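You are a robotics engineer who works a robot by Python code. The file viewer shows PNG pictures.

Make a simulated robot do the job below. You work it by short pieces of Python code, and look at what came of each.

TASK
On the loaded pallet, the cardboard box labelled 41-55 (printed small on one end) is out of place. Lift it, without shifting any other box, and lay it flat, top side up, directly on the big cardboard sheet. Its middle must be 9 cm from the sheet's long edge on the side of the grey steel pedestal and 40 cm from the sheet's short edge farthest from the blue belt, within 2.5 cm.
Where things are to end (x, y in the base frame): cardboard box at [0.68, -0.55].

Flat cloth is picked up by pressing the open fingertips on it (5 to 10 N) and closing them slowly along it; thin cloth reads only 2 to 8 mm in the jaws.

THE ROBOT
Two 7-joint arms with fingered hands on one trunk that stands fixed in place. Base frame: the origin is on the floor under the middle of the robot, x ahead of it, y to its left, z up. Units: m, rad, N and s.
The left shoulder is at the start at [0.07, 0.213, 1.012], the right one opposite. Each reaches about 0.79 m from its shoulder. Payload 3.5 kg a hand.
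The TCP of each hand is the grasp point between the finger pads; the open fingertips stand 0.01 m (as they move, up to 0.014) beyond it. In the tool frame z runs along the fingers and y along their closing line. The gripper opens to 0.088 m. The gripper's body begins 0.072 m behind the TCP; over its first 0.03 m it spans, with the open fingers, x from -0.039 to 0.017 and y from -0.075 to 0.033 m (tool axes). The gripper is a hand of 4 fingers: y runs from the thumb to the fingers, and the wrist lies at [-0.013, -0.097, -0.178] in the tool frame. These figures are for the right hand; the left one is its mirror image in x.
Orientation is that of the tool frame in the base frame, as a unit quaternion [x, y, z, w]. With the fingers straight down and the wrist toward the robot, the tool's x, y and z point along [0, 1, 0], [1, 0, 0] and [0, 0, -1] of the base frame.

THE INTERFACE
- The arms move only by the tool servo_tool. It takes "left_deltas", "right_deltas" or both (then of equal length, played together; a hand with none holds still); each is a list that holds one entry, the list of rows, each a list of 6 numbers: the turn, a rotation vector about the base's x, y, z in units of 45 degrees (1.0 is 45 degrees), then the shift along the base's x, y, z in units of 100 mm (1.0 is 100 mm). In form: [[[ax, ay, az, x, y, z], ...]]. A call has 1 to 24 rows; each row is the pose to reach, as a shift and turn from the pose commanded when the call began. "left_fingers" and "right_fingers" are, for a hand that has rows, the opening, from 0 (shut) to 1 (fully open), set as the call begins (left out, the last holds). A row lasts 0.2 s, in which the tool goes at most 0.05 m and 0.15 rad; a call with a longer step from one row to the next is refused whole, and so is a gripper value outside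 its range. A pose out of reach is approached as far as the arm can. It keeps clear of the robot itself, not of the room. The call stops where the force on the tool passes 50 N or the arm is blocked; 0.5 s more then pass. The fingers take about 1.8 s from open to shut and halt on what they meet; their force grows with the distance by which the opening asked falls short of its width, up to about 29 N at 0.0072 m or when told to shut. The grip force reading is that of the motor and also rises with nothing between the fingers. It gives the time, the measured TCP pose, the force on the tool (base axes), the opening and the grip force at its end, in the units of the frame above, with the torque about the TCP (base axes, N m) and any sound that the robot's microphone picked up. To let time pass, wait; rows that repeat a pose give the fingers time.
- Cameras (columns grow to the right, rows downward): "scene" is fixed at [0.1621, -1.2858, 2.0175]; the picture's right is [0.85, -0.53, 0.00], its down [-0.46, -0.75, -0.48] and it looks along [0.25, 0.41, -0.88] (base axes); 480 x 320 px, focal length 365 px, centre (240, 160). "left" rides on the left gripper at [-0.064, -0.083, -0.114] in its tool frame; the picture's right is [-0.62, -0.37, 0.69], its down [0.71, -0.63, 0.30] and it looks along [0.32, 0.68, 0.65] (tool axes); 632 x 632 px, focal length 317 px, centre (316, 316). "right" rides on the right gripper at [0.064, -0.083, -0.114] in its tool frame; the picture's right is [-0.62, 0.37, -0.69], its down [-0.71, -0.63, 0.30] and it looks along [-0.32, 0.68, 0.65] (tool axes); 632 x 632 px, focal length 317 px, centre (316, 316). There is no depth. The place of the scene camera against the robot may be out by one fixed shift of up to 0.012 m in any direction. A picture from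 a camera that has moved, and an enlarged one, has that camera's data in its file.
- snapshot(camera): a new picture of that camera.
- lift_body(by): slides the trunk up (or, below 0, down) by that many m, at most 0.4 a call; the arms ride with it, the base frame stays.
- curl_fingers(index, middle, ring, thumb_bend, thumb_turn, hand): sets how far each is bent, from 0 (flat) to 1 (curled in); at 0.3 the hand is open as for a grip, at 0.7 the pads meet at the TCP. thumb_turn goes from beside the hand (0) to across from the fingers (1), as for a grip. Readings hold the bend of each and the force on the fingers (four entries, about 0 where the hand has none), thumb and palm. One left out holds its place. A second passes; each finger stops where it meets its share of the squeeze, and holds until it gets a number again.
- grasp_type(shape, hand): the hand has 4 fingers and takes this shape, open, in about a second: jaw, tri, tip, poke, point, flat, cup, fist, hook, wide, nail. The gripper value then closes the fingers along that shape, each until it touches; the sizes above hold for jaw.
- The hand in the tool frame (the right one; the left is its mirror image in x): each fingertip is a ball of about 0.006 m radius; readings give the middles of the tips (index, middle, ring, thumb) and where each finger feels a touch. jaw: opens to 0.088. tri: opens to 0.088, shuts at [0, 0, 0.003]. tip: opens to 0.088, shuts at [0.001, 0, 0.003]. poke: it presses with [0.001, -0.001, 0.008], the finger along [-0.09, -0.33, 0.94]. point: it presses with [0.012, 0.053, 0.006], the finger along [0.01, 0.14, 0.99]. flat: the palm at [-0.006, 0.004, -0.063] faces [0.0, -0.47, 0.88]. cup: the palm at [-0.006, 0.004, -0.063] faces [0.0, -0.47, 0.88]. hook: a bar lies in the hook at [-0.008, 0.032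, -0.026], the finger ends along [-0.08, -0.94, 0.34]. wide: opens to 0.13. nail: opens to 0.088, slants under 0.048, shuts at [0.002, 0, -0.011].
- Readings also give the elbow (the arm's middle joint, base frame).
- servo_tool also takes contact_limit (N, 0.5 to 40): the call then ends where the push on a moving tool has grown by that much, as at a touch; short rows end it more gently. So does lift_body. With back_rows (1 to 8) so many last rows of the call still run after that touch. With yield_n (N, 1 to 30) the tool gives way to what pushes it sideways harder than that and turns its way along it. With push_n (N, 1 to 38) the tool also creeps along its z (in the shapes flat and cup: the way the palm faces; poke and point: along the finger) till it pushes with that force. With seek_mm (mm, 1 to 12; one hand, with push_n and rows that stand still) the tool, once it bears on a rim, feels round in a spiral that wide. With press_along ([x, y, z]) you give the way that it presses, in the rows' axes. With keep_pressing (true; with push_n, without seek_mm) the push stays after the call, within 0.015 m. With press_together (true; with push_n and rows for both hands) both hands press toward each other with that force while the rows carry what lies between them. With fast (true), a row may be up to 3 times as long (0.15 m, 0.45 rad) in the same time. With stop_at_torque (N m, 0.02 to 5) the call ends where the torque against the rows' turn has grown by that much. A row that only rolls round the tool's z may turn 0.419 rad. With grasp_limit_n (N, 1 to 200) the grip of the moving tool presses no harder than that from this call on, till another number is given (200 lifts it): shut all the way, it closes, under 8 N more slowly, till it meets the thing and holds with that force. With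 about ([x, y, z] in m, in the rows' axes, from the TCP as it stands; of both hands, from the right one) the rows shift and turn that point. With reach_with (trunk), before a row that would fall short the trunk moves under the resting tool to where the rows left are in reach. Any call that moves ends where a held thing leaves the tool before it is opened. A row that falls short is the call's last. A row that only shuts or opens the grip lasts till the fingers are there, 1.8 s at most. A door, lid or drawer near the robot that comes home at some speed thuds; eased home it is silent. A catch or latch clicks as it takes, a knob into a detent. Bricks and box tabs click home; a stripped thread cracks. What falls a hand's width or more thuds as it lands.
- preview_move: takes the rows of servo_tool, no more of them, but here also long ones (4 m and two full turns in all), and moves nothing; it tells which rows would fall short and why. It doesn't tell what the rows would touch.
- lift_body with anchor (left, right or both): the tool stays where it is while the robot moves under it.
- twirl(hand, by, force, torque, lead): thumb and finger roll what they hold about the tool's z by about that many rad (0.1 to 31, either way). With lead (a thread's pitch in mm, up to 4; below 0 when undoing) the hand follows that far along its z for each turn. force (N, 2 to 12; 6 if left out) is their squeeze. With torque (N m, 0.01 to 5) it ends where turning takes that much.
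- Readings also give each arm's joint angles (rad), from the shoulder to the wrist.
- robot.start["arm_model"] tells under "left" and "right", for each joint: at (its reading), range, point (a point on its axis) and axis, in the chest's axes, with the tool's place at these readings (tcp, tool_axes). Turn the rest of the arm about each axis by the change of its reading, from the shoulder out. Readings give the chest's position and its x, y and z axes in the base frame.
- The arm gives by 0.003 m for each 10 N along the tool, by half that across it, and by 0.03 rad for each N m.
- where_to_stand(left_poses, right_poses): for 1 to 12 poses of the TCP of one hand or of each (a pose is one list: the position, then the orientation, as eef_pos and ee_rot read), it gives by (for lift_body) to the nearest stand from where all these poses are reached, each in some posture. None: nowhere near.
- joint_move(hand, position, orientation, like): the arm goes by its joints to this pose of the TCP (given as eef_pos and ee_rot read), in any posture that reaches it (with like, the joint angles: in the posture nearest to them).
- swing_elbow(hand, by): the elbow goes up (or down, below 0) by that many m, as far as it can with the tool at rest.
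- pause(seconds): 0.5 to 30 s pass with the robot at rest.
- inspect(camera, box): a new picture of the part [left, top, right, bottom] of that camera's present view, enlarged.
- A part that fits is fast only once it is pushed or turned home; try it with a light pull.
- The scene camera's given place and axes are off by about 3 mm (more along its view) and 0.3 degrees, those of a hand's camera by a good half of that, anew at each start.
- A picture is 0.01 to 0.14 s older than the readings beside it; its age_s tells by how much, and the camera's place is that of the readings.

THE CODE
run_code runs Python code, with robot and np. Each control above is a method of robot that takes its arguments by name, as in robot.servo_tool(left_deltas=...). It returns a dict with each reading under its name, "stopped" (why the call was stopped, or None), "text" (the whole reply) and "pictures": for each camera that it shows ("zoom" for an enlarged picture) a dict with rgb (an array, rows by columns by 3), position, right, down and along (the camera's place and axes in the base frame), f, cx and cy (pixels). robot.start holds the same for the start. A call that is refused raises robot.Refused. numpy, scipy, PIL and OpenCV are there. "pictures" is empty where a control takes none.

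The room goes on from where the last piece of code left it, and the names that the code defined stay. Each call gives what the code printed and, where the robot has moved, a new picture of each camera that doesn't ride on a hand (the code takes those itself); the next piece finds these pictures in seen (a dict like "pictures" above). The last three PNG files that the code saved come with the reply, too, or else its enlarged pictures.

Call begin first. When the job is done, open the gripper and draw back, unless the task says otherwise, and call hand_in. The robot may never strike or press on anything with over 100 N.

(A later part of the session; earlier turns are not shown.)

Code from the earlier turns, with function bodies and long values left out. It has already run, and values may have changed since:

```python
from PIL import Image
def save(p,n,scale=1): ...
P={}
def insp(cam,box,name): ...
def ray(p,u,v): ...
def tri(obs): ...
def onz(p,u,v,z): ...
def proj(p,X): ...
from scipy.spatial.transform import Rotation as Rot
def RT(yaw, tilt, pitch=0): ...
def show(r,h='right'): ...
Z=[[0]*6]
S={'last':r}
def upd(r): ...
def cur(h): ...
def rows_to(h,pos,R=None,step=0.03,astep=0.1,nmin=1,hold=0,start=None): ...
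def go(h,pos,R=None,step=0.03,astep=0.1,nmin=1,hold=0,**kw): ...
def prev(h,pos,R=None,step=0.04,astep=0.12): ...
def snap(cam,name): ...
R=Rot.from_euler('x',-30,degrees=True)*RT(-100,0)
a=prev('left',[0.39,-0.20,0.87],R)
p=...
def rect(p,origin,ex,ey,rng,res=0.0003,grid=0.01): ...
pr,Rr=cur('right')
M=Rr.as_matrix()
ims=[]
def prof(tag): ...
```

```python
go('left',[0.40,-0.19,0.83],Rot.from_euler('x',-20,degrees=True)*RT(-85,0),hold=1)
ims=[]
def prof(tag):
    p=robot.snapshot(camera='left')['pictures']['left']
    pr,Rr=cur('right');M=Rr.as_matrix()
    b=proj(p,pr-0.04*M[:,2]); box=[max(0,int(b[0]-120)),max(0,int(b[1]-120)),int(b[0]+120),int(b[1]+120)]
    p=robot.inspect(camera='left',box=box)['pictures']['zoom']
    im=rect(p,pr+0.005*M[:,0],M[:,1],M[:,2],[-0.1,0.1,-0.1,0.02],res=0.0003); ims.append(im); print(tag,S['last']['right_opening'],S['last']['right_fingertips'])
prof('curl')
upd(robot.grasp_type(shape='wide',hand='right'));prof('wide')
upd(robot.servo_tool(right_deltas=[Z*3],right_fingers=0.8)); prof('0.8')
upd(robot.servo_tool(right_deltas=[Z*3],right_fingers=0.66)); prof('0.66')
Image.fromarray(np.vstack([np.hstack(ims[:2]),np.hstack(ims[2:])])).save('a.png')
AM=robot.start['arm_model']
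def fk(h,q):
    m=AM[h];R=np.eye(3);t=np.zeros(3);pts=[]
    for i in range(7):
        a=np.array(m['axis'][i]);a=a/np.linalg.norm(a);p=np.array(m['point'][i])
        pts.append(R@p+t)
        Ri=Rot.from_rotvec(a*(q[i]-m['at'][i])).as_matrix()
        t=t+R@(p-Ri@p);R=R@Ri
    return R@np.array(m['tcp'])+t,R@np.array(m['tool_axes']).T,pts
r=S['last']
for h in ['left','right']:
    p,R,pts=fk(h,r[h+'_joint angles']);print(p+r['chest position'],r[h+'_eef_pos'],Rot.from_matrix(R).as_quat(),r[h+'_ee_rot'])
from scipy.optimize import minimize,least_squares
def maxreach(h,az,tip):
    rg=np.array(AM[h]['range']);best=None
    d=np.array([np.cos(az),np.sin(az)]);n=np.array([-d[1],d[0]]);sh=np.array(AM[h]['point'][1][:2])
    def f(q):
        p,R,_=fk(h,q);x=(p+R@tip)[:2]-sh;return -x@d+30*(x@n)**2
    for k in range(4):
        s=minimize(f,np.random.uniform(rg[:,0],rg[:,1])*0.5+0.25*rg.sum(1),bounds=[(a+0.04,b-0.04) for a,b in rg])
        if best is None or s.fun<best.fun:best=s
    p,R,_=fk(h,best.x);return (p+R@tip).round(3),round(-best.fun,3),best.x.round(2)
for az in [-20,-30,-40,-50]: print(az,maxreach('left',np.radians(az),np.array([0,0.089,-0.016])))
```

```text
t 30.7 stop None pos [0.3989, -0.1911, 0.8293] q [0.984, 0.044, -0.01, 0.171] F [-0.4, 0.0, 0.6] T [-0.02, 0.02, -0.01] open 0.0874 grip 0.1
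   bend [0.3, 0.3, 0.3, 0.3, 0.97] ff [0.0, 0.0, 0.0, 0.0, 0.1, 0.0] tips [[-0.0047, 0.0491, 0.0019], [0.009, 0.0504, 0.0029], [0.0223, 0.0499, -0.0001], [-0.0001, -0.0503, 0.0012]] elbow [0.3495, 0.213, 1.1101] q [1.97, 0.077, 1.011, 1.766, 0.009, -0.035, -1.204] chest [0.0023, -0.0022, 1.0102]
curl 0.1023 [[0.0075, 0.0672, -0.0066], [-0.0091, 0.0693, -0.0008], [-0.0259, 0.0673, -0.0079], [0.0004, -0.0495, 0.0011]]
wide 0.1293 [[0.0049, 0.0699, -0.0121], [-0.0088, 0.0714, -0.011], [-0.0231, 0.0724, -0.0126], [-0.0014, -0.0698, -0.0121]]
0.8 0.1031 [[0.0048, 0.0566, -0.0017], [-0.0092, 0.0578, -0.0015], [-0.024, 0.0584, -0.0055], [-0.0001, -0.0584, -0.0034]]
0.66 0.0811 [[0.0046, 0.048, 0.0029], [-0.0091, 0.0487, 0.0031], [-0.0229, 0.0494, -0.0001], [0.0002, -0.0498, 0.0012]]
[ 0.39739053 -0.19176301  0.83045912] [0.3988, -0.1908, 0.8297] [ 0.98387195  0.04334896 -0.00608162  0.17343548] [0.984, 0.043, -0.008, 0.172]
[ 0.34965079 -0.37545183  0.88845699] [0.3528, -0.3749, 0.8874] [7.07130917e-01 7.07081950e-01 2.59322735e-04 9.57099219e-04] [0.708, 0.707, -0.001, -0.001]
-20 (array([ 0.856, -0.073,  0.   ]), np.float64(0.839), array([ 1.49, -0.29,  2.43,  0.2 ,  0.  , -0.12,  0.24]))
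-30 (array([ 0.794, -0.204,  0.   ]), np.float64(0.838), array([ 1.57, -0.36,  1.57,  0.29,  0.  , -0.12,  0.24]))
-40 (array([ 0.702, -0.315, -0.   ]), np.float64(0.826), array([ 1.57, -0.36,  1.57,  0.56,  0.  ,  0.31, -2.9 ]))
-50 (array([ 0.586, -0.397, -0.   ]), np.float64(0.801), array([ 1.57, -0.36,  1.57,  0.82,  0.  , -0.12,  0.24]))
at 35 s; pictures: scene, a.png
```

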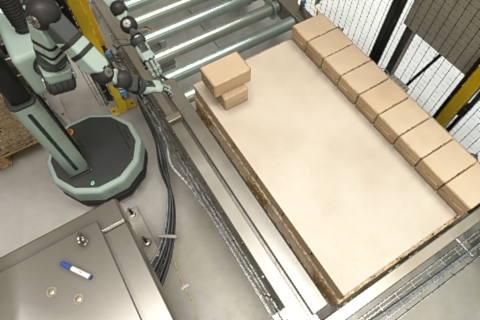

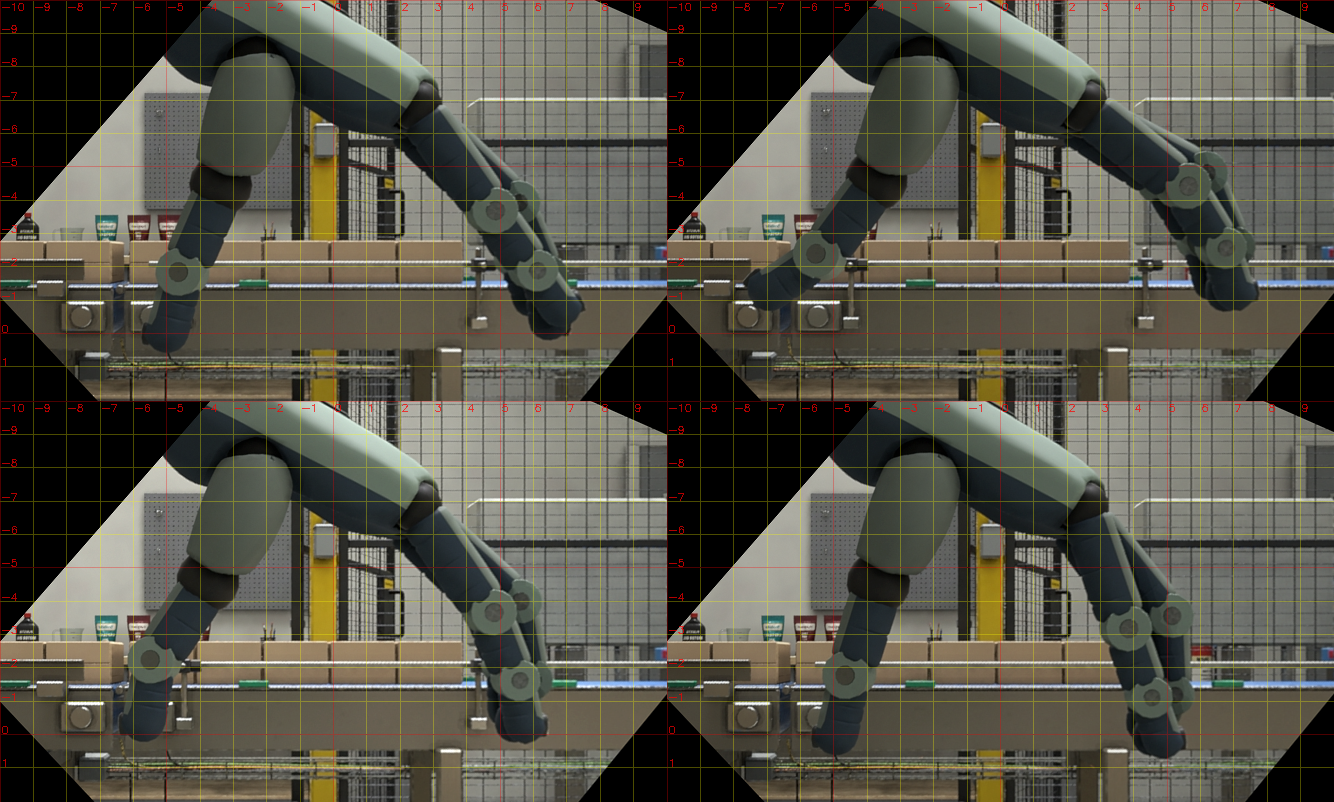

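```python
go('left',[0.40,-0.10,0.86],RT(-45,0),hold=1)
snap('left','L4');snap('right','R2')
```

```text
t 37.2 stop None pos [0.4012, -0.1014, 0.8606] q [0.923, 0.384, -0.001, 0.001] F [-0.4, -0.5, -1.2] T [-0.01, 0.01, 0.0] open 0.0874 grip 0.0
   bend [0.3, 0.3, 0.3, 0.3, 0.97] ff [0.0, 0.0, 0.1, 0.0, 0.0, 0.0] tips [[-0.0047, 0.0491, 0.0019], [0.009, 0.0504, 0.0029], [0.0223, 0.0499, -0.0001], [-0.0001, -0.0503, 0.0012]] elbow [0.2913, 0.1998, 1.2076] q [2.339, 0.047, 1.117, 2.016, 0.646, 0.086, -0.321] chest [0.0022, -0.0013, 1.0108]
at 37 s; pictures: scene, L4.png, R2.png
```

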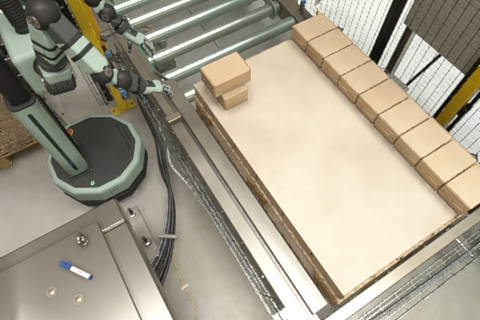

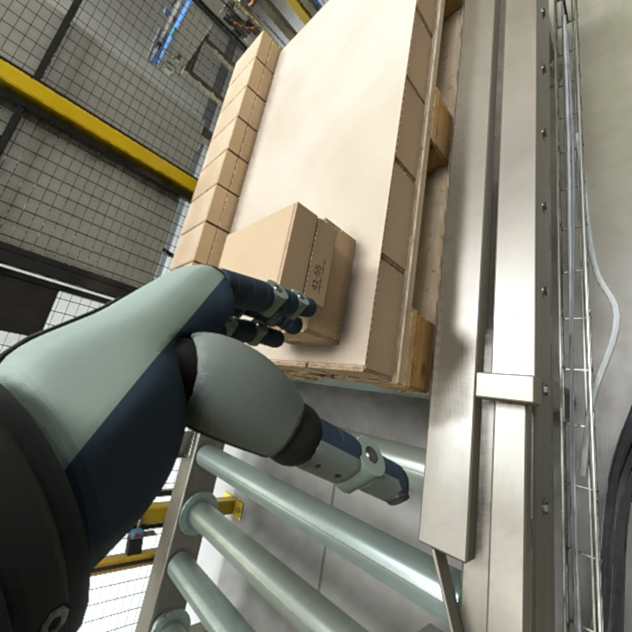

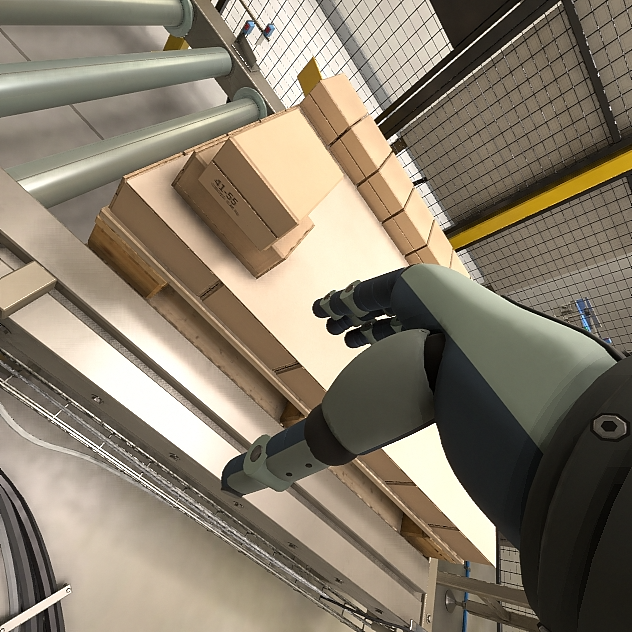

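```python
print('bracket',tri([('L4',477,372),('R2',56,280),('L2',473,445)]),tri([('L4',476,398),('R2',35,260),('L2',485,472)]),tri([('L4',533,377),('R2',0,317),('L2',527,428)]))
print('sheet corner',tri([('L4',364,366),('R2',123,177),('L1',317,573)]))
print('B',tri([('L4',299,203),('R1',447,401)]),"B'",tri([('L4',337,226),('R1',331,483)]))
def RG(pitch=0,yaw=0,roll=0):
    # tool z = +x, tool y = down ; pitch>0: tool z tilts up (fingers deeper)
    M=np.array([[0,-1,0],[0,0,-1],[1,0,0.]]).T
    return Rot.from_euler('z',yaw,degrees=True)*Rot.from_euler('y',-pitch,degrees=True)*Rot.from_euler('x',roll,degrees=True)*Rot.from_matrix(M)
def ik(h,pos,R,q0,chest):
    rg=np.array(AM[h]['range'])
    def f(q):
        p,M,_=fk(h,q);return np.r_[(p+chest-pos)*10,(Rot.from_matrix(M)*R.inv()).as_rotvec(),0.01*(q-q0)]
    s=least_squares(f,np.clip(q0,rg[:,0]+.06,rg[:,1]-.06),bounds=(rg[:,0]+.05,rg[:,1]-.05));return s.x.round(2),np.abs(s.fun[:6]).max().round(4),(fk(h,s.x)[2][3]+chest).round(3)
q0=np.array(S['last']['right_joint angles'])
for dz in [0,-0.1,-0.2]:
  for pos in [[0.5,-0.283,0.71],[0.625,-0.283,0.71],[0.625,-0.55,0.73],[0.58,-0.55,0.625],[0.5,-0.55,0.625]]:
    print(dz,pos,ik('right',np.array(pos),RG(),np.array([2.0,0.1,-0.9,1.8,0,0,2.2]),np.array([0.002,-0.002,1.011+dz])))
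print(robot.where_to_stand(right_poses=[p+list(RG().as_quat()) for p in [[0.5,-0.283,0.71],[0.625,-0.283,0.71],[0.625,-0.55,0.73],[0.58,-0.55,0.625],[0.5,-0.55,0.625]]])['text'])
```

```text
bracket (array([ 0.4921, -0.1793,  0.4174]), [0.0008, 0.001, 0.0017]) (array([ 0.4947, -0.1393,  0.4126]), [0.0025, 0.0007, 0.002]) (array([ 0.4138, -0.1797,  0.4002]), [0.0029, 0.0053, 0.0025])
sheet corner (array([ 0.5896, -0.1503,  0.5914]), [0.0019, 0.0002, 0.0017])
B (array([ 0.6245, -0.3474,  0.7473]), [0.0003, 0.0003]) B' (array([ 0.6086, -0.3437,  0.6789]), [0.0022, 0.0022])
0 [0.5, -0.283, 0.71] (array([ 1.95,  0.27, -0.2 ,  2.14, -0.63,  1.04,  2.46]), np.float64(0.0002), array([ 0.344, -0.297,  1.09 ]))
0 [0.625, -0.283, 0.71] (array([ 1.92,  0.19, -0.05,  1.69, -0.18,  0.68,  2.89]), np.float64(0.0002), array([ 0.351, -0.271,  1.085]))
0 [0.625, -0.55, 0.73] (array([ 1.77,  0.74, -0.23,  1.03, -0.66,  0.1 ,  2.63]), np.float64(0.0002), array([ 0.285, -0.417,  1.027]))
0 [0.58, -0.55, 0.625] (array([ 1.36,  0.71, -0.2 ,  0.82, -0.77,  0.3 ,  2.74]), np.float64(0.0003), array([ 0.279, -0.411,  0.939]))
0 [0.5, -0.55, 0.625] (array([ 1.48,  0.83, -0.27,  1.17, -0.94,  0.4 ,  2.42]), np.float64(0.0003), array([ 0.259, -0.437,  0.967]))
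-0.1 [0.5, -0.283, 0.71] (array([ 2.35,  0.21, -0.26,  2.35, -0.45,  0.87,  2.62]), np.float64(0.0002), array([ 0.292, -0.282,  1.095]))
-0.1 [0.625, -0.283, 0.71] (array([ 2.24,  0.14, -0.11,  1.87, -0.17,  0.55,  2.95]), np.float64(0.0002), array([ 0.316, -0.258,  1.07 ]))
-0.1 [0.625, -0.55, 0.73] (array([ 2.16,  0.73, -0.37,  1.25, -0.57, -0.03,  2.57]), np.float64(0.0001), array([ 0.262, -0.417,  1.01 ]))
-0.1 [0.58, -0.55, 0.625] (array([ 1.87,  0.79, -0.32,  1.24, -0.72,  0.18,  2.49]), np.float64(0.0001), array([ 0.27 , -0.429,  0.946]))
-0.1 [0.5, -0.55, 0.625] (array([ 2.07,  0.92, -0.49,  1.53, -0.82,  0.22,  2.21]), np.float64(0.0002), array([ 0.229, -0.457,  0.971]))
-0.2 [0.5, -0.283, 0.71] (array([ 2.73,  0.01, -0.35,  2.43, -0.41,  0.57,  2.82]), np.float64(0.0002), array([ 0.211, -0.226,  1.072]))
-0.2 [0.625, -0.283, 0.71] (array([ 2.53,  0.16, -0.1 ,  1.94, -0.1 ,  0.32,  2.95]), np.float64(0.0002), array([ 0.259, -0.262,  1.034]))
-0.2 [0.625, -0.55, 0.73] (array([ 2.45,  0.67, -0.45,  1.31, -0.49, -0.2 ,  2.6 ]), np.float64(0.0001), array([ 0.232, -0.406,  0.968]))
-0.2 [0.58, -0.55, 0.625] (array([ 2.29,  0.75, -0.5 ,  1.44, -0.63,  0.05,  2.46]), np.float64(0.0001), array([ 0.242, -0.425,  0.929]))
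-0.2 [0.5, -0.55, 0.625] (array([ 2.49,  0.78, -0.76,  1.71, -0.77,  0.1 ,  2.27]), np.float64(0.0001), array([ 0.205, -0.435,  0.955]))
by: -0.2
at 37 s; pictures: scene
```

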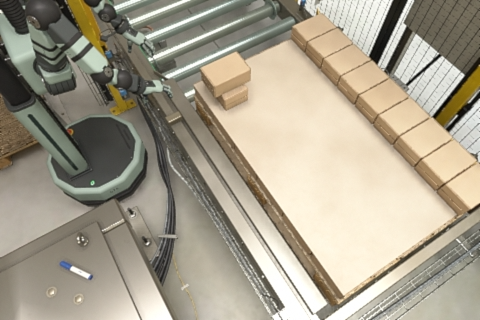

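```python
print('pedestal corner',tri([('S0',345/3,598/3),('L3',403,203)]))
r=upd(robot.lift_body(by=-0.15)); show(r); show(r,'left')
RL=Rot.from_euler('z',20,degrees=True)*Rot.from_euler('x',-15,degrees=True)*RT(-90,0)
prev('left',[0.56,-0.02,0.73],RL)
```

```text
pedestal corner (array([ 0.1249, -0.6446,  0.7948]), [0.082, 0.082])
t 39.6 stop None pos [0.3519, -0.3739, 0.7373] q [0.708, 0.707, -0.001, -0.001] F [1.3, 0.5, -0.2] T [0.01, 0.0, 0.01] open 0.0811 grip 0.0
   bend [0.31, 0.31, 0.31, 0.34, 0.97] ff [0.1, 0.0, 0.0, 0.1, 0.1, 0.0] tips [[0.0046, 0.048, 0.0029], [-0.0091, 0.0483, 0.0028], [-0.0229, 0.0494, -0.0001], [0.0002, -0.0498, 0.0012]] elbow [0.1354, -0.2647, 1.1454] q [2.964, 0.089, -0.942, 2.431, -0.595, -0.079, -0.735] chest [0.0023, -0.0016, 0.8623]
t 39.6 stop None pos [0.4007, -0.1012, 0.71] q [0.924, 0.382, 0.0, 0.002] F [0.2, -0.2, -1.1] T [-0.03, 0.04, -0.02] open 0.0874 grip 0.0
   bend [0.3, 0.3, 0.3, 0.3, 0.97] ff [0.0, 0.0, 0.1, 0.0, 0.1, 0.0] tips [[-0.0047, 0.0491, 0.0019], [0.009, 0.0504, 0.0029], [0.0223, 0.0499, -0.0001], [-0.0001, -0.0503, 0.0012]] elbow [0.2896, 0.2018, 1.0611] q [2.34, 0.047, 1.115, 2.016, 0.642, 0.084, -0.325] chest [0.0023, -0.0016, 0.8623]
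every row is in reach
left fingertips at the last pose, as now bent (base frame): [[0.572, -0.066, 0.741], [0.586, -0.062, 0.74], [0.599, -0.056, 0.743], [0.544, 0.026, 0.716]]
at 40 s; pictures: scene
```

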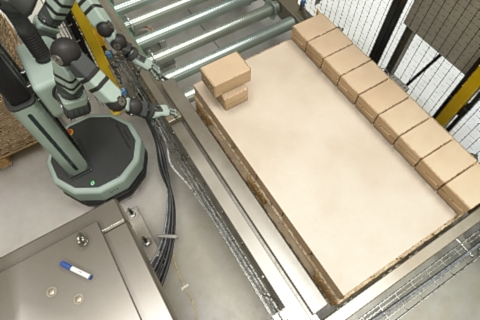

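```python
print('nut',tri([('S0',247/3,718/3),('L3',600,57)]),'pen',tri([('S0',275/3,833/3),('L3',550,90)]))
for z in [0.7,0.75,0.8,0.85]: print(z,onz('S0',345/3,598/3,z),onz('S0',0,775/3,z),onz('S0',520/3,955/3,z),onz('L3',403,203,z),onz('L3',632,172,z))
go('left',[0.56,-0.02,0.73],RL,hold=1)
snap('left','L5')
```

```text
nut (array([-0.1395, -0.6315,  0.6533]), [0.0014, 0.0014]) pen (array([-0.1645, -0.777 ,  0.6296]), [0.0004, 0.0004])
0.7 [ 0.0351 -0.5701  0.7   ] [-0.4031 -0.5659  0.7   ] [ 0.0352 -1.0701  0.7   ] [ 0.1282 -0.9882  0.7   ] [ 0.1434 -0.344   0.7   ]
0.75 [ 0.04   -0.5973  0.75  ] [-0.3817 -0.5933  0.75  ] [ 0.04   -1.0783  0.75  ] [ 0.1761 -0.7806  0.75  ] [ 0.1879 -0.2804  0.75  ]
0.8 [ 0.0448 -0.6244  0.8   ] [-0.3602 -0.6206  0.8   ] [ 0.0448 -1.0865  0.8   ] [ 0.224 -0.573  0.8  ] [ 0.2324 -0.2168  0.8   ]
0.85 [ 0.0496 -0.6516  0.85  ] [-0.3388 -0.6479  0.85  ] [ 0.0496 -1.0947  0.85  ] [ 0.2719 -0.3653  0.85  ] [ 0.2769 -0.1533  0.85  ]
t 41.2 stop None pos [0.5586, -0.0186, 0.7302] q [0.977, 0.173, 0.025, 0.125] F [0.4, 0.5, 0.2] T [0.01, -0.01, 0.02] open 0.0874 grip 0.0
   bend [0.3, 0.3, 0.3, 0.3, 0.97] ff [0.0, 0.0, 0.0, 0.1, 0.1, 0.0] tips [[-0.0047, 0.0491, 0.0019], [0.009, 0.0504, 0.0029], [0.0223, 0.0499, -0.0001], [-0.0001, -0.0503, 0.0012]] elbow [0.3211, 0.3084, 0.9867] q [2.091, 0.407, 0.902, 1.553, 0.136, -0.379, -1.253] chest [0.0031, -0.0013, 0.8609]
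at 41 s; pictures: scene, L5.png
```

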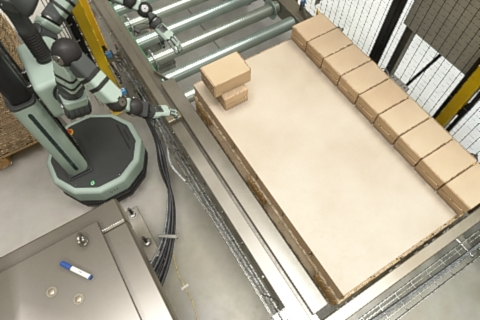

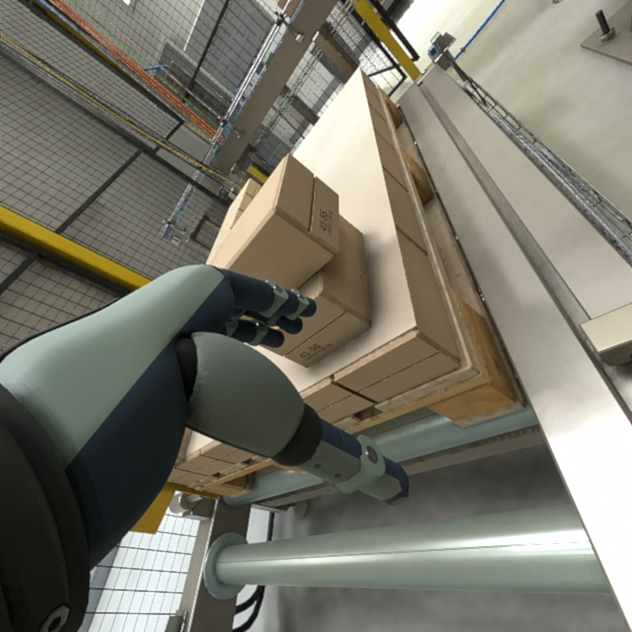

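```python
ch=np.array(S['last']['chest position']);q0=np.array(S['last']['right_joint angles'])
tg=np.array([0.50,-0.33,0.72])
q1,e,el=ik('right',tg,RG(),np.array([2.4,0.5,-0.6,2.0,-0.5,0.3,2.2]),ch);print(q1,e,el)
for s in np.linspace(0,1,7): print((fk('right',q0+(q1-q0)*s)[0]+ch).round(3))
r=upd(robot.joint_move(hand='right',position=list(tg),orientation=list(RG().as_quat()),like=list(q1)));show(r)
snap('right','R3');snap('left','L6')
```

```text
[ 2.63  0.32 -0.42  2.36 -0.46  0.6   2.5 ] 0.0001 [ 0.228 -0.315  1.091]
[ 0.351 -0.375  0.74 ]
[ 0.38  -0.355  0.732]
[ 0.413 -0.339  0.729]
[ 0.444 -0.329  0.729]
[ 0.47  -0.325  0.729]
[ 0.49  -0.327  0.727]
[ 0.501 -0.33   0.72 ]
t 45.8 stop None pos [0.4997, -0.3293, 0.7191] q [0.502, -0.5, 0.498, -0.501] F [0.8, -0.2, 0.5] T [0.0, 0.03, 0.0] open 0.0811 grip 0.0
   bend [0.31, 0.31, 0.31, 0.34, 0.97] ff [0.1, 0.1, 0.0, 0.0, 0.0, 0.0] tips [[0.0046, 0.048, 0.0029], [-0.0091, 0.0483, 0.0028], [-0.0229, 0.0494, -0.0001], [0.0002, -0.0498, 0.0012]] elbow [0.2238, -0.3142, 1.0921] q [2.649, 0.309, -0.426, 2.379, -0.461, 0.6, 2.494] chest [0.0037, -0.0024, 0.8615]
at 46 s; pictures: scene, R3.png, L6.png
```

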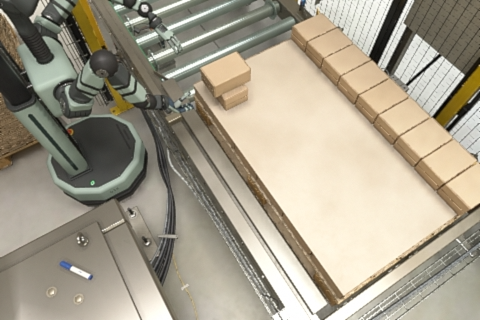

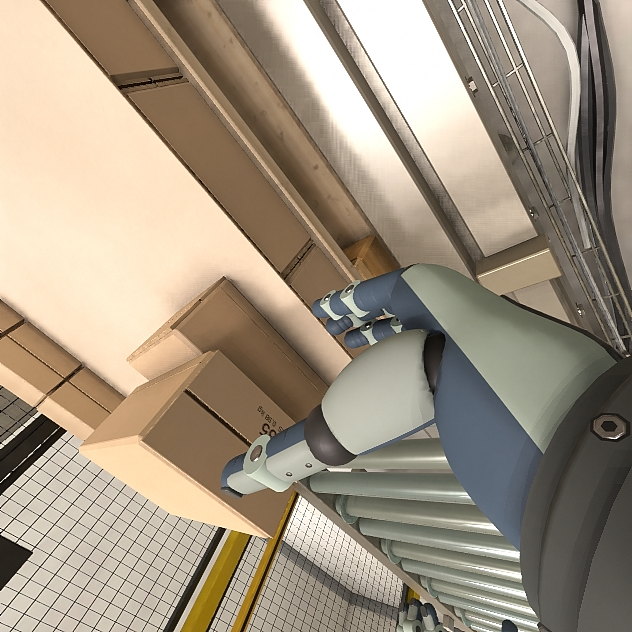

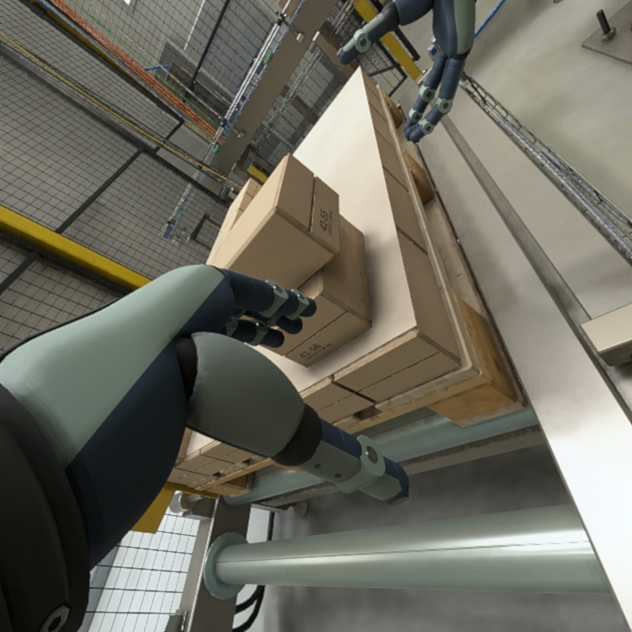

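```python
insp('right',[60,260,360,560],'R4');insp('left',[210,140,440,370],'L7')
```

```text
R4 2.11 times; it has an f, cx and cy of its own (632, 632, 3) 667.2 539.3 118.0
L7 2.75 times; it has an f, cx and cy of its own (632, 632, 3) 870.2 291.3 483.6
at 46 s; pictures: R4.png, L7.png
```

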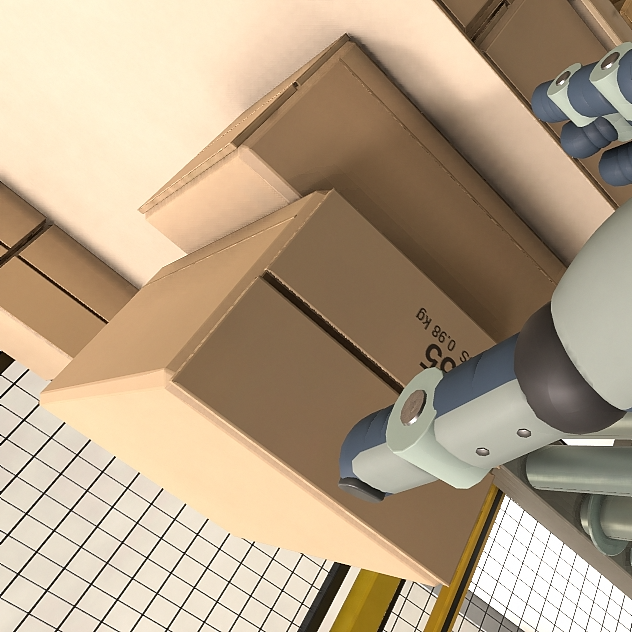

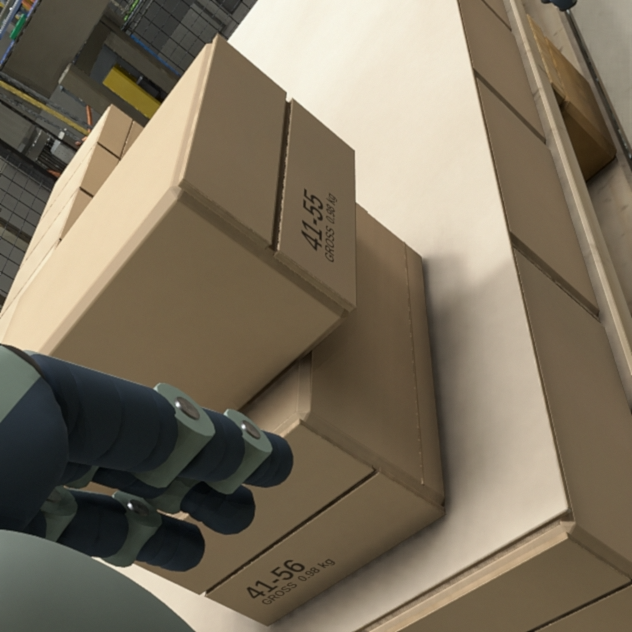

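```python
print('A',tri([('R4',447,588),('L7',180,186)]),tri([('R4',447,588),('L7',180,186),('L1',265,230),('R1',240,136)]))
print('B',tri([('R4',170,381),('L7',218,35)]),tri([('R4',170,381),('L7',218,35),('R1',447,401)]))
print("B'",tri([('R4',333,189),('L7',355,151)]),tri([('R4',333,189),('L7',355,151),('R1',331,483)]))
print("A'",tri([('L7',356,309),('L1',331,360),('R1',142,265)]))
print('C',tri([('R4',39,398),('R1',583,254)]))
print('lowNR',tri([('R4',348,34),('L7',422,257),('R1',320,567)]))
print('lowNL',tri([('L7',445,514),('L1',287,483),('R1',62,285)]))
print('sheet',tri([('L7',569,510),('L1',317,573),('R2',123,177)]))
upd(robot.servo_tool(right_deltas=[Z*3],right_fingers=0.8))
go('right',[0.585,-0.287,0.711],RG(),step=0.02,hold=2)
snap('right','R5');snap('left','L8')
```

```text
A (array([ 0.6158, -0.2161,  0.758 ]), [0.0009, 0.0009]) (array([ 0.615 , -0.2185,  0.7569]), [0.0026, 0.0017, 0.0004, 0.0029])
B (array([ 0.6137, -0.342 ,  0.758 ]), [0.0004, 0.0004]) (array([ 0.613 , -0.344 ,  0.7573]), [0.0022, 0.0014, 0.0028])
B' (array([ 0.6133, -0.3407,  0.676 ]), [0.0007, 0.0007]) (array([ 0.6124, -0.3423,  0.6751]), [0.0023, 0.0011, 0.0028])
A' (array([ 0.6154, -0.22  ,  0.672 ]), [0.0011, 0.0014, 0.0021])
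C (array([ 0.7943, -0.3438,  0.7588]), [0.0008, 0.0008])
lowNR (array([ 0.6484, -0.3778,  0.5892]), [0.0032, 0.001, 0.0036])
lowNL (array([ 0.6518, -0.1862,  0.5841]), [0.0014, 0.0009, 0.0019])
sheet (array([ 0.5913, -0.1506,  0.5885]), [0.001, 0.0019, 0.0011])
t 52.9 stop None pos [0.5871, -0.2877, 0.7123] q [-0.499, 0.502, -0.5, 0.499] F [-0.7, -0.1, -0.2] T [-0.01, 0.01, -0.02] open 0.0989 grip 0.0
   bend [0.25, 0.25, 0.24, 0.0, 0.99] ff [0.0, 0.0, 0.0, 0.0, 0.1, 0.0] tips [[0.0048, 0.0536, -0.0002], [-0.0091, 0.0582, -0.0002], [-0.0234, 0.0592, -0.0044], [-0.0001, -0.0582, -0.0033]] elbow [0.2713, -0.2572, 1.0737] q [2.48, 0.133, -0.171, 2.098, -0.199, 0.538, 2.913] chest [0.0039, -0.0022, 0.8619]
at 53 s; pictures: scene, R5.png, L8.png
```

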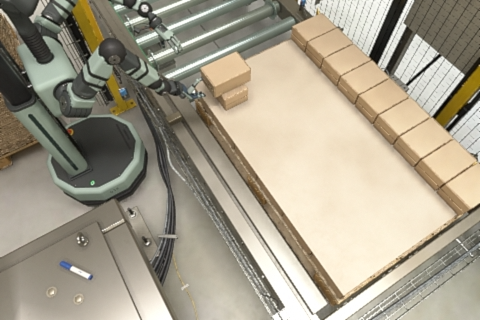

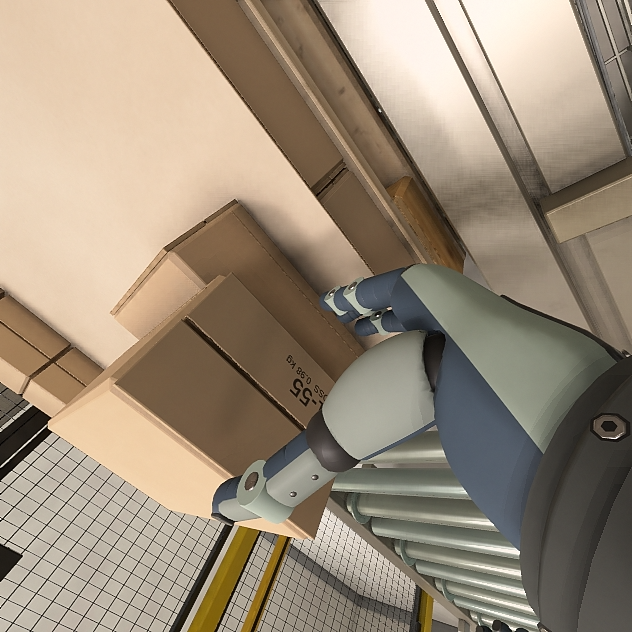

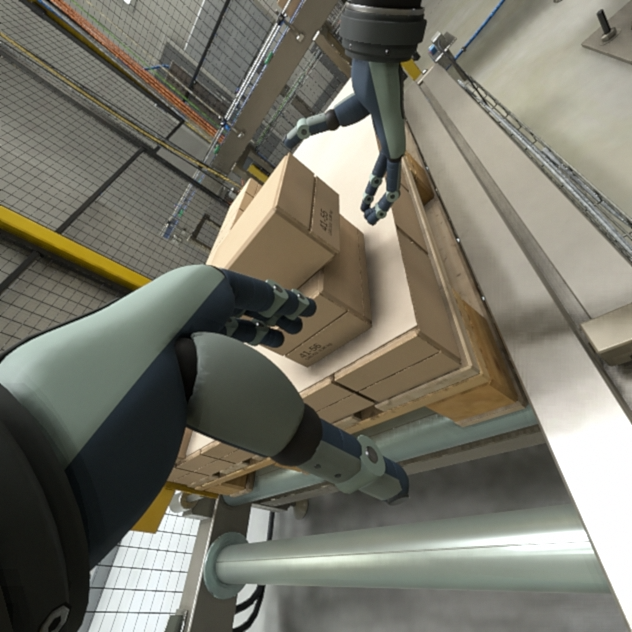

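```python
a=prev('left',[0.60,-0.03,0.68],RL)
if 'every row' in a['text']: go('left',[0.60,-0.03,0.68],RL,hold=1)
go('right',[0.600,-0.288,0.715],RG(),step=0.02,hold=2)
def side(name,yp=-0.288,rng=[0.53,0.83,-0.80,-0.62],res=0.0003):
    p=robot.snapshot(camera='left')['pictures']['left']
    c=np.array([proj(p,[x,yp,-z]) for x in rng[:2] for z in rng[2:]]);lo=c.min(0);hi=c.max(0);m=(lo+hi)/2;s=min((hi-lo).max()/2,315)
    m=np.clip(m,s,632-s)
    p=robot.inspect(camera='left',box=[int(m[0]-s),int(m[1]-s),int(m[0]+s),int(m[1]+s)])['pictures']['zoom'];P[name]=p
    Image.fromarray(rect(p,[0,yp,0],[1,0,0],[0,0,-1],rng,res=res)).save(name+'.png')
side('L9')
r=go('right',[0.626,-0.288,0.715],RG(),step=0.005,hold=2,contact_limit=2)
side('L10');snap('right','R6')
```

```text
every row is in reach
left fingertips at the last pose, as now bent (base frame): [[0.613, -0.077, 0.691], [0.627, -0.074, 0.69], [0.64, -0.068, 0.693], [0.585, 0.014, 0.666]]
t 54.2 stop None pos [0.6003, -0.0307, 0.6819] q [0.976, 0.173, 0.022, 0.13] F [0.2, 0.5, -0.1] T [0.02, 0.0, -0.01] open 0.0874 grip 0.0
   bend [0.3, 0.3, 0.3, 0.3, 0.97] ff [0.1, 0.1, 0.0, 0.0, 0.1, 0.1] tips [[-0.0047, 0.0491, 0.0019], [0.009, 0.0504, 0.0029], [0.0223, 0.0499, -0.0001], [-0.0001, -0.0503, 0.0012]] elbow [0.3499, 0.2765, 0.942] q [1.913, 0.288, 0.88, 1.292, 0.056, -0.442, -1.299] chest [0.0041, 0.0, 0.8633]
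t 55.5 stop None pos [0.6005, -0.2879, 0.7129] q [0.499, -0.499, 0.503, -0.499] F [0.6, -0.2, -1.1] T [-0.03, -0.02, 0.01] open 0.0989 grip 0.0
   bend [0.25, 0.25, 0.24, 0.0, 0.99] ff [0.0, 0.1, 0.0, 0.0, 0.0, 0.1] tips [[0.0048, 0.0536, -0.0002], [-0.0091, 0.0582, -0.0002], [-0.0234, 0.0592, -0.0044], [-0.0001, -0.0582, -0.0033]] elbow [0.2727, -0.271, 1.0695] q [2.459, 0.185, -0.12, 2.037, -0.14, 0.508, 2.892] chest [0.0043, 0.0, 0.8631]
t 57.6 stop None pos [0.6256, -0.2869, 0.7157] q [0.501, -0.5, 0.498, -0.501] F [0.1, -0.6, 1.0] T [0.0, 0.0, -0.01] open 0.1031 grip 0.2
   bend [0.24, 0.25, 0.24, 0.01, 1.0] ff [0.0, 0.1, 0.0, 0.1, 0.1, 0.0] tips [[0.0051, 0.0576, -0.0027], [-0.0091, 0.0582, -0.0002], [-0.0234, 0.0592, -0.0044], [-0.0001, -0.0582, -0.0033]] elbow [0.2754, -0.2986, 1.0553] q [2.429, 0.293, -0.005, 1.929, -0.031, 0.419, 2.836] chest [0.0044, 0.0, 0.8613]
at 58 s; pictures: scene, L9.png, L10.png, R6.png
```

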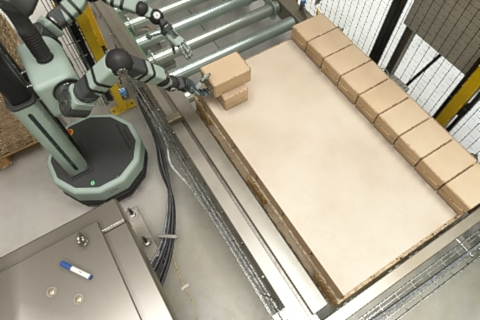

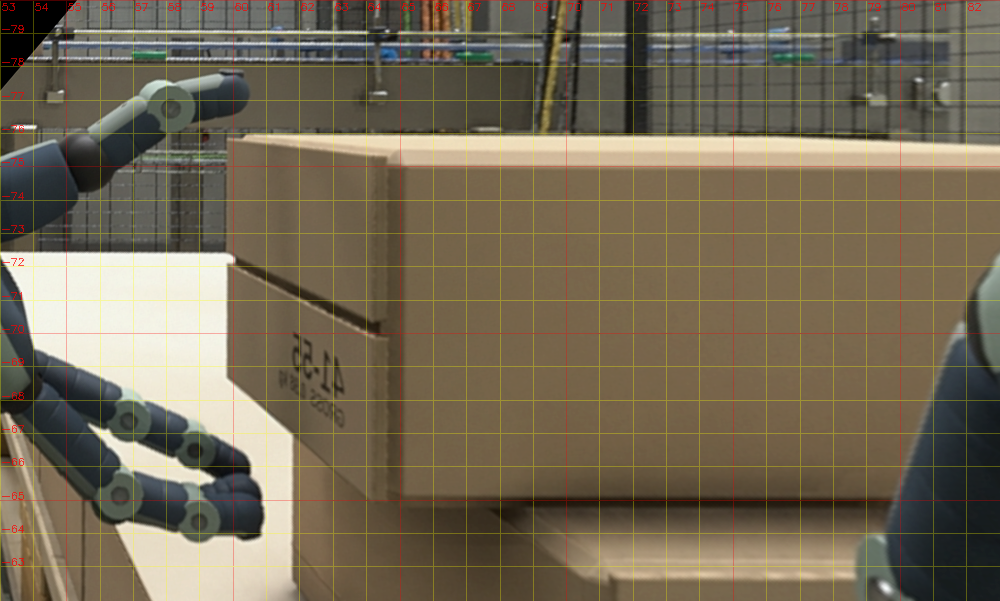

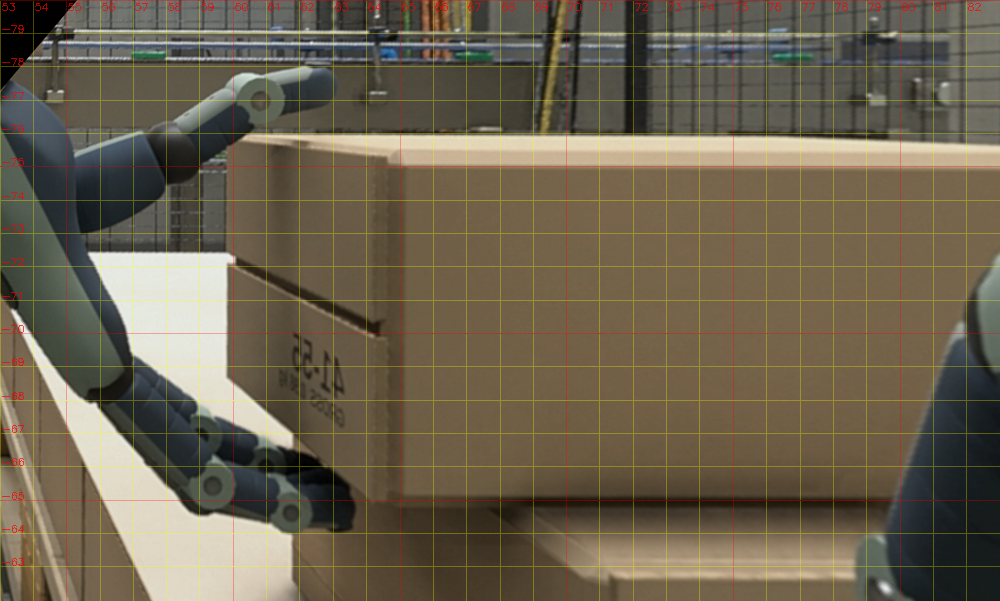

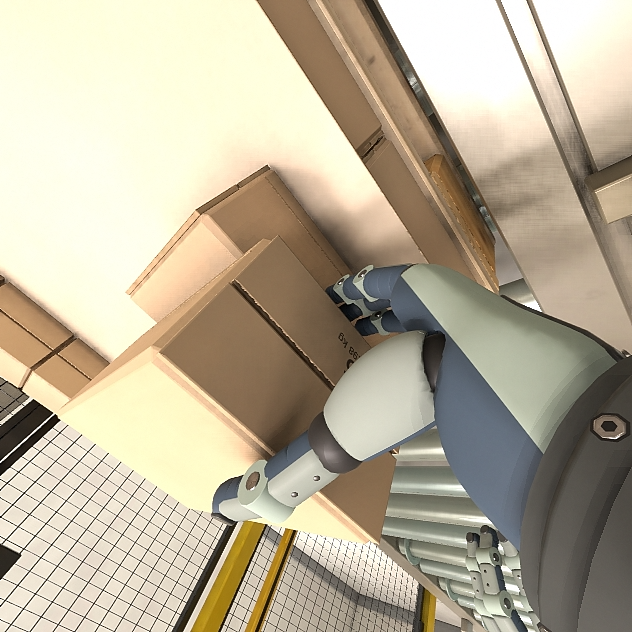

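```python
go('right',[0.627,-0.288,0.7155],RG(),hold=1)
r=upd(robot.servo_tool(right_deltas=[Z*10],right_fingers=0.0,grasp_limit_n=8));print(r['text'])
side('L11',rng=[0.55,0.70,-0.79,-0.64],res=0.0002);insp('right',[180,240,440,560],'R7');
```

```text
t 58.5 stop None pos [0.6281, -0.2888, 0.7154] q [-0.5, 0.5, -0.5, 0.5] F [0.5, -0.2, 0.3] T [0.0, -0.01, 0.01] open 0.1045 grip 0.0
   bend [0.25, 0.25, 0.24, 0.01, 1.0] ff [0.0, 0.0, 0.1, 0.0, 0.0, 0.0] tips [[0.0045, 0.0576, -0.003], [-0.0091, 0.0582, -0.0002], [-0.0234, 0.0592, -0.0044], [-0.0001, -0.0582, -0.0033]] elbow [0.277, -0.2982, 1.0546] q [2.426, 0.291, -0.002, 1.922, -0.024, 0.422, 2.841] chest [0.0044, 0.0, 0.8613]
time: 61.4
left_eef_pos: [0.6002, -0.0306, 0.6819]
left_ee_rot: [0.976, 0.173, 0.022, 0.13]
left_wrist_force: [-0.6, 0.4, -0.1]
left_mean force: [0.0, -0.05, 0.0]
left_ft_torque: [-0.02, -0.05, 0.04]
left_opening: 0.0874
left_grip_force: 0.1
left_shape: jaw
left_bend: [0.3, 0.3, 0.3, 0.3, 0.97]
left_finger forces: [0.0, 0.0, 0.1, 0.1, 0.0, 0.0]
left_fingertips: [[-0.0047, 0.0491, 0.0019], [0.009, 0.0504, 0.0029], [0.0223, 0.0499, -0.0001], [-0.0001, -0.0503, 0.0012]]
left_joint angles: [1.916, 0.29, 0.88, 1.293, 0.058, -0.442, -1.299]
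left_elbow: [0.3456, 0.278, 0.942]
right_eef_pos: [0.6266, -0.2892, 0.7159]
right_ee_rot: [0.499, -0.5, 0.502, -0.499]
right_wrist_force: [-1.2, -0.1, 0.3]
right_mean force: [-0.55, 0.03, -0.01]
right_ft_torque: [-0.07, -0.09, -0.02]
right_opening: 0.0883
right_grip_force: 8.0
right_shape: wide
right_bend: [0.29, 0.32, 0.33, 0.28, 0.97]
right_finger forces: [4.6, 1.7, 1.8, 0.0, 7.8, 0.0]
right_fingertips: [[0.0054, 0.0521, 0.0004], [-0.009, 0.0466, 0.0037], [-0.0233, 0.0476, 0.0], [-0.0002, -0.0524, 0.0011]]
right_touch: [[0.0057, 0.0425, -0.013], [-0.0084, 0.0434, 0.0037], [-0.0236, 0.0429, -0.0009], [0.0002, -0.0419, -0.0129]]
right_joint angles: [2.426, 0.291, -0.003, 1.923, -0.024, 0.424, 2.841]
right_elbow: [0.277, -0.2982, 1.0546]
right joints allow a turn about the tool's z of: [1.396, -1.222]
trunk travel left (down, up): [-0.425, 0.415]
chest position: [0.0043, 0.0, 0.8613]
chest axes: [[1.0, 0.0, -0.0037], [0.0, 1.0, 0.0005], [0.0037, -0.0005, 1.0]]
R7 1.98 times; it has an f, cx and cy of its own (632, 632, 3) 625.5 327.9 150.1
at 61 s; pictures: scene, L11.png, R7.png
```

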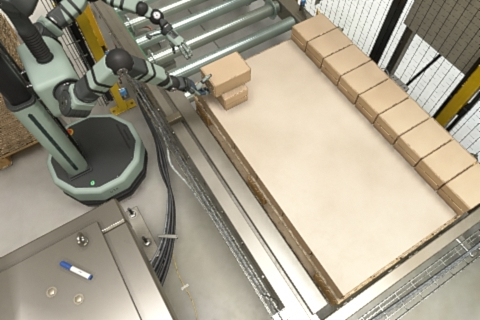

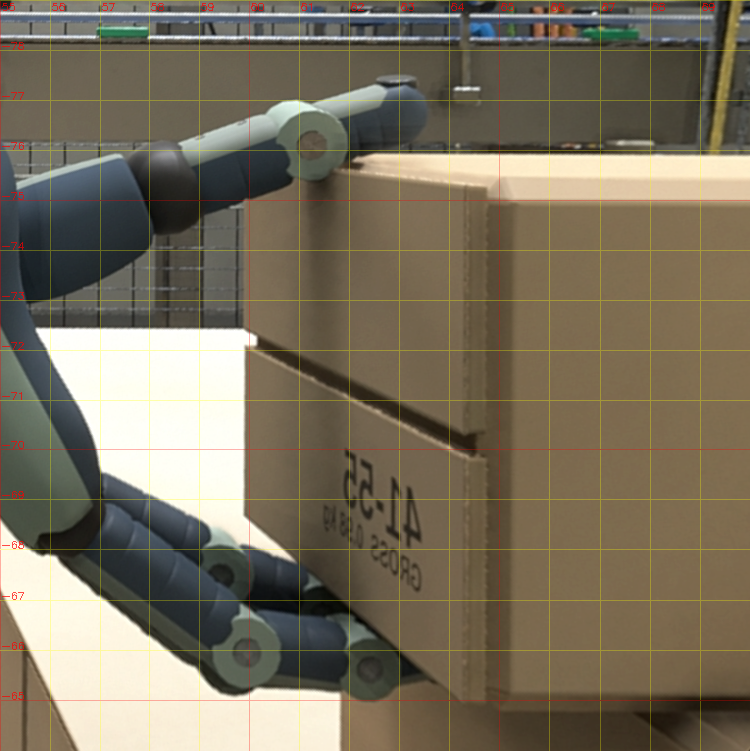

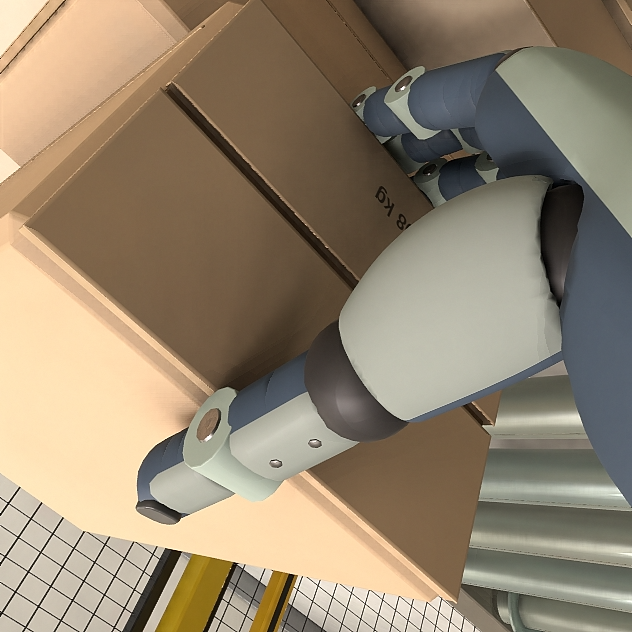

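```python
def show(r,h='right'):
    print('t',r['time'],'stop',r['stopped'],'pos',r[h+'_eef_pos'],'q',r[h+'_ee_rot'],'F',r[h+'_wrist_force'],r.get(h+'_mean force'),'T',r[h+'_ft_torque'],'open',r[h+'_opening'],'grip',r[h+'_grip_force'])
    print('   bend',r[h+'_bend'],'ff',r[h+'_finger forces'],'tips',r[h+'_fingertips'],'\n   touch',r.get(h+'_touch'),'elbow',r[h+'_elbow'],'q',r[h+'_joint angles'])
r=upd(robot.servo_tool(right_deltas=[Z*6],right_fingers=0.0,grasp_limit_n=18));show(r)
r=upd(robot.servo_tool(right_deltas=[Z*6],right_fingers=0.0,grasp_limit_n=200));show(r)
side('L12',rng=[0.55,0.70,-0.79,-0.64],res=0.0002)
```

```text
t 62.7 stop None pos [0.6265, -0.2892, 0.7159] q [0.499, -0.5, 0.502, -0.5] F [-1.5, 0.9, 0.7] [-1.19, -0.12, -0.23] T [-0.04, -0.15, 0.01] open 0.0884 grip 7.8
   bend [0.3, 0.32, 0.33, 0.24, 0.97] ff [4.9, 1.8, 1.8, 0.0, 8.4, 0.0] tips [[0.0052, 0.0505, 0.0002], [-0.009, 0.0466, 0.0037], [-0.0233, 0.0476, 0.0], [-0.0002, -0.0524, 0.0011]] 
   touch [[0.0063, 0.0426, -0.0127], [-0.0095, 0.0431, 0.0041], [-0.0229, 0.043, 0.0001], [0.0005, -0.0412, -0.0128]] elbow [0.277, -0.2982, 1.0546] q [2.426, 0.291, -0.003, 1.925, -0.026, 0.428, 2.84]
t 64.0 stop None pos [0.6263, -0.2892, 0.7157] q [0.499, -0.5, 0.501, -0.5] F [-2.2, -0.3, 1.2] [-1.47, -0.13, -0.06] T [-0.05, -0.06, 0.04] open 0.088 grip 7.0
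   bend [0.28, 0.32, 0.33, 0.23, 0.97] ff [5.0, 1.7, 1.8, 0.1, 7.7, 0.0] tips [[0.0057, 0.0519, 0.0], [-0.009, 0.0466, 0.0037], [-0.0229, 0.0471, 0.0011], [-0.0002, -0.0524, 0.0011]] 
   touch [[0.0059, 0.0434, -0.0123], [-0.0089, 0.0433, 0.0038], [-0.0224, 0.0432, 0.001], [0.0006, -0.0423, -0.0128]] elbow [0.277, -0.2982, 1.0546] q [2.426, 0.291, -0.003, 1.925, -0.026, 0.428, 2.84]
at 64 s; pictures: scene, L12.png
```

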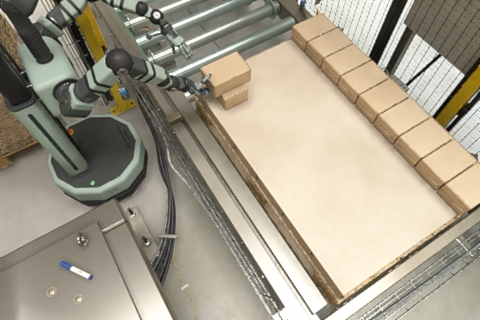

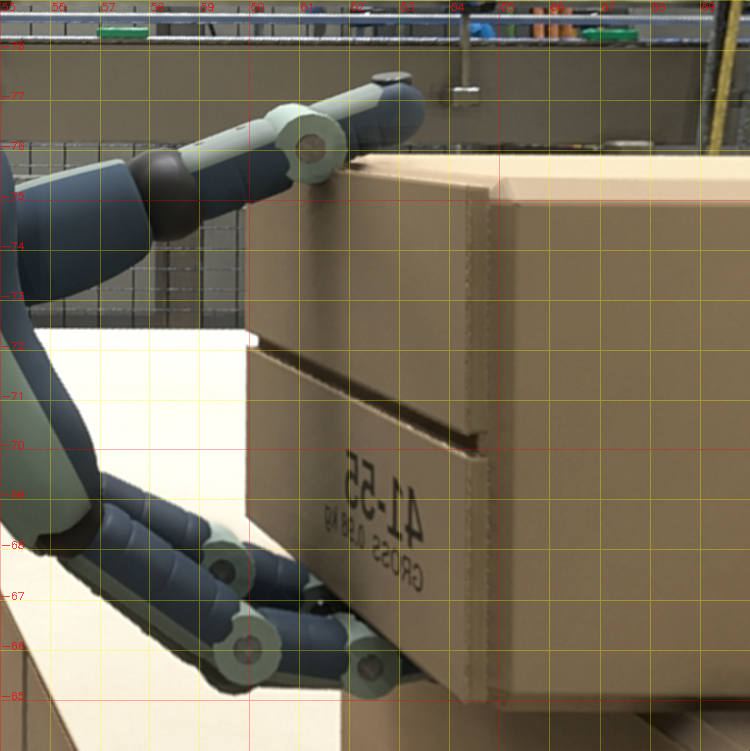

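```python
r=upd(robot.servo_tool(right_deltas=[Z*4],right_fingers=0.78,grasp_limit_n=200));show(r)
r=upd(robot.servo_tool(right_deltas=[Z*10],right_fingers=0.0));show(r)
side('L12',rng=[0.55,0.70,-0.79,-0.64],res=0.0002)
```

```text
t 65.8 stop None pos [0.6269, -0.2891, 0.7158] q [-0.5, 0.501, -0.5, 0.5] F [0.2, -0.5, -0.5] [-0.49, -0.08, -0.33] T [-0.01, -0.01, 0.0] open 0.1018 grip 0.0
   bend [0.26, 0.26, 0.25, 0.03, 0.99] ff [0.1, 0.1, 0.0, 0.0, 0.0, 0.0] tips [[0.0058, 0.0555, -0.0019], [-0.0093, 0.0573, -0.0011], [-0.0233, 0.0567, -0.0034], [-0.0002, -0.0567, -0.0039]] 
   touch None elbow [0.277, -0.2982, 1.0546] q [2.426, 0.291, -0.003, 1.922, -0.026, 0.422, 2.841]
t 68.4 stop None pos [0.6266, -0.2893, 0.7157] q [0.499, -0.5, 0.501, -0.499] F [-0.8, -0.7, -0.3] [-0.87, -0.12, -0.09] T [-0.05, -0.04, -0.1] open 0.0784 grip 29.2
   bend [0.32, 0.34, 0.34, 0.35, 0.97] ff [20.2, 10.4, 5.7, 0.1, 36.0, 0.0] tips [[0.0045, 0.0482, 0.0019], [-0.0091, 0.0458, 0.003], [-0.0232, 0.0458, -0.0002], [0.0006, -0.047, 0.0023]] 
   touch [[0.0064, 0.0428, -0.0124], [-0.0092, 0.0431, 0.0031], [-0.0232, 0.0424, 0.0002], [0.0016, -0.041, -0.0114]] elbow [0.2776, -0.2975, 1.052] q [2.426, 0.29, -0.002, 1.923, -0.023, 0.424, 2.845]
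at 68 s; pictures: scene, L12.png
```

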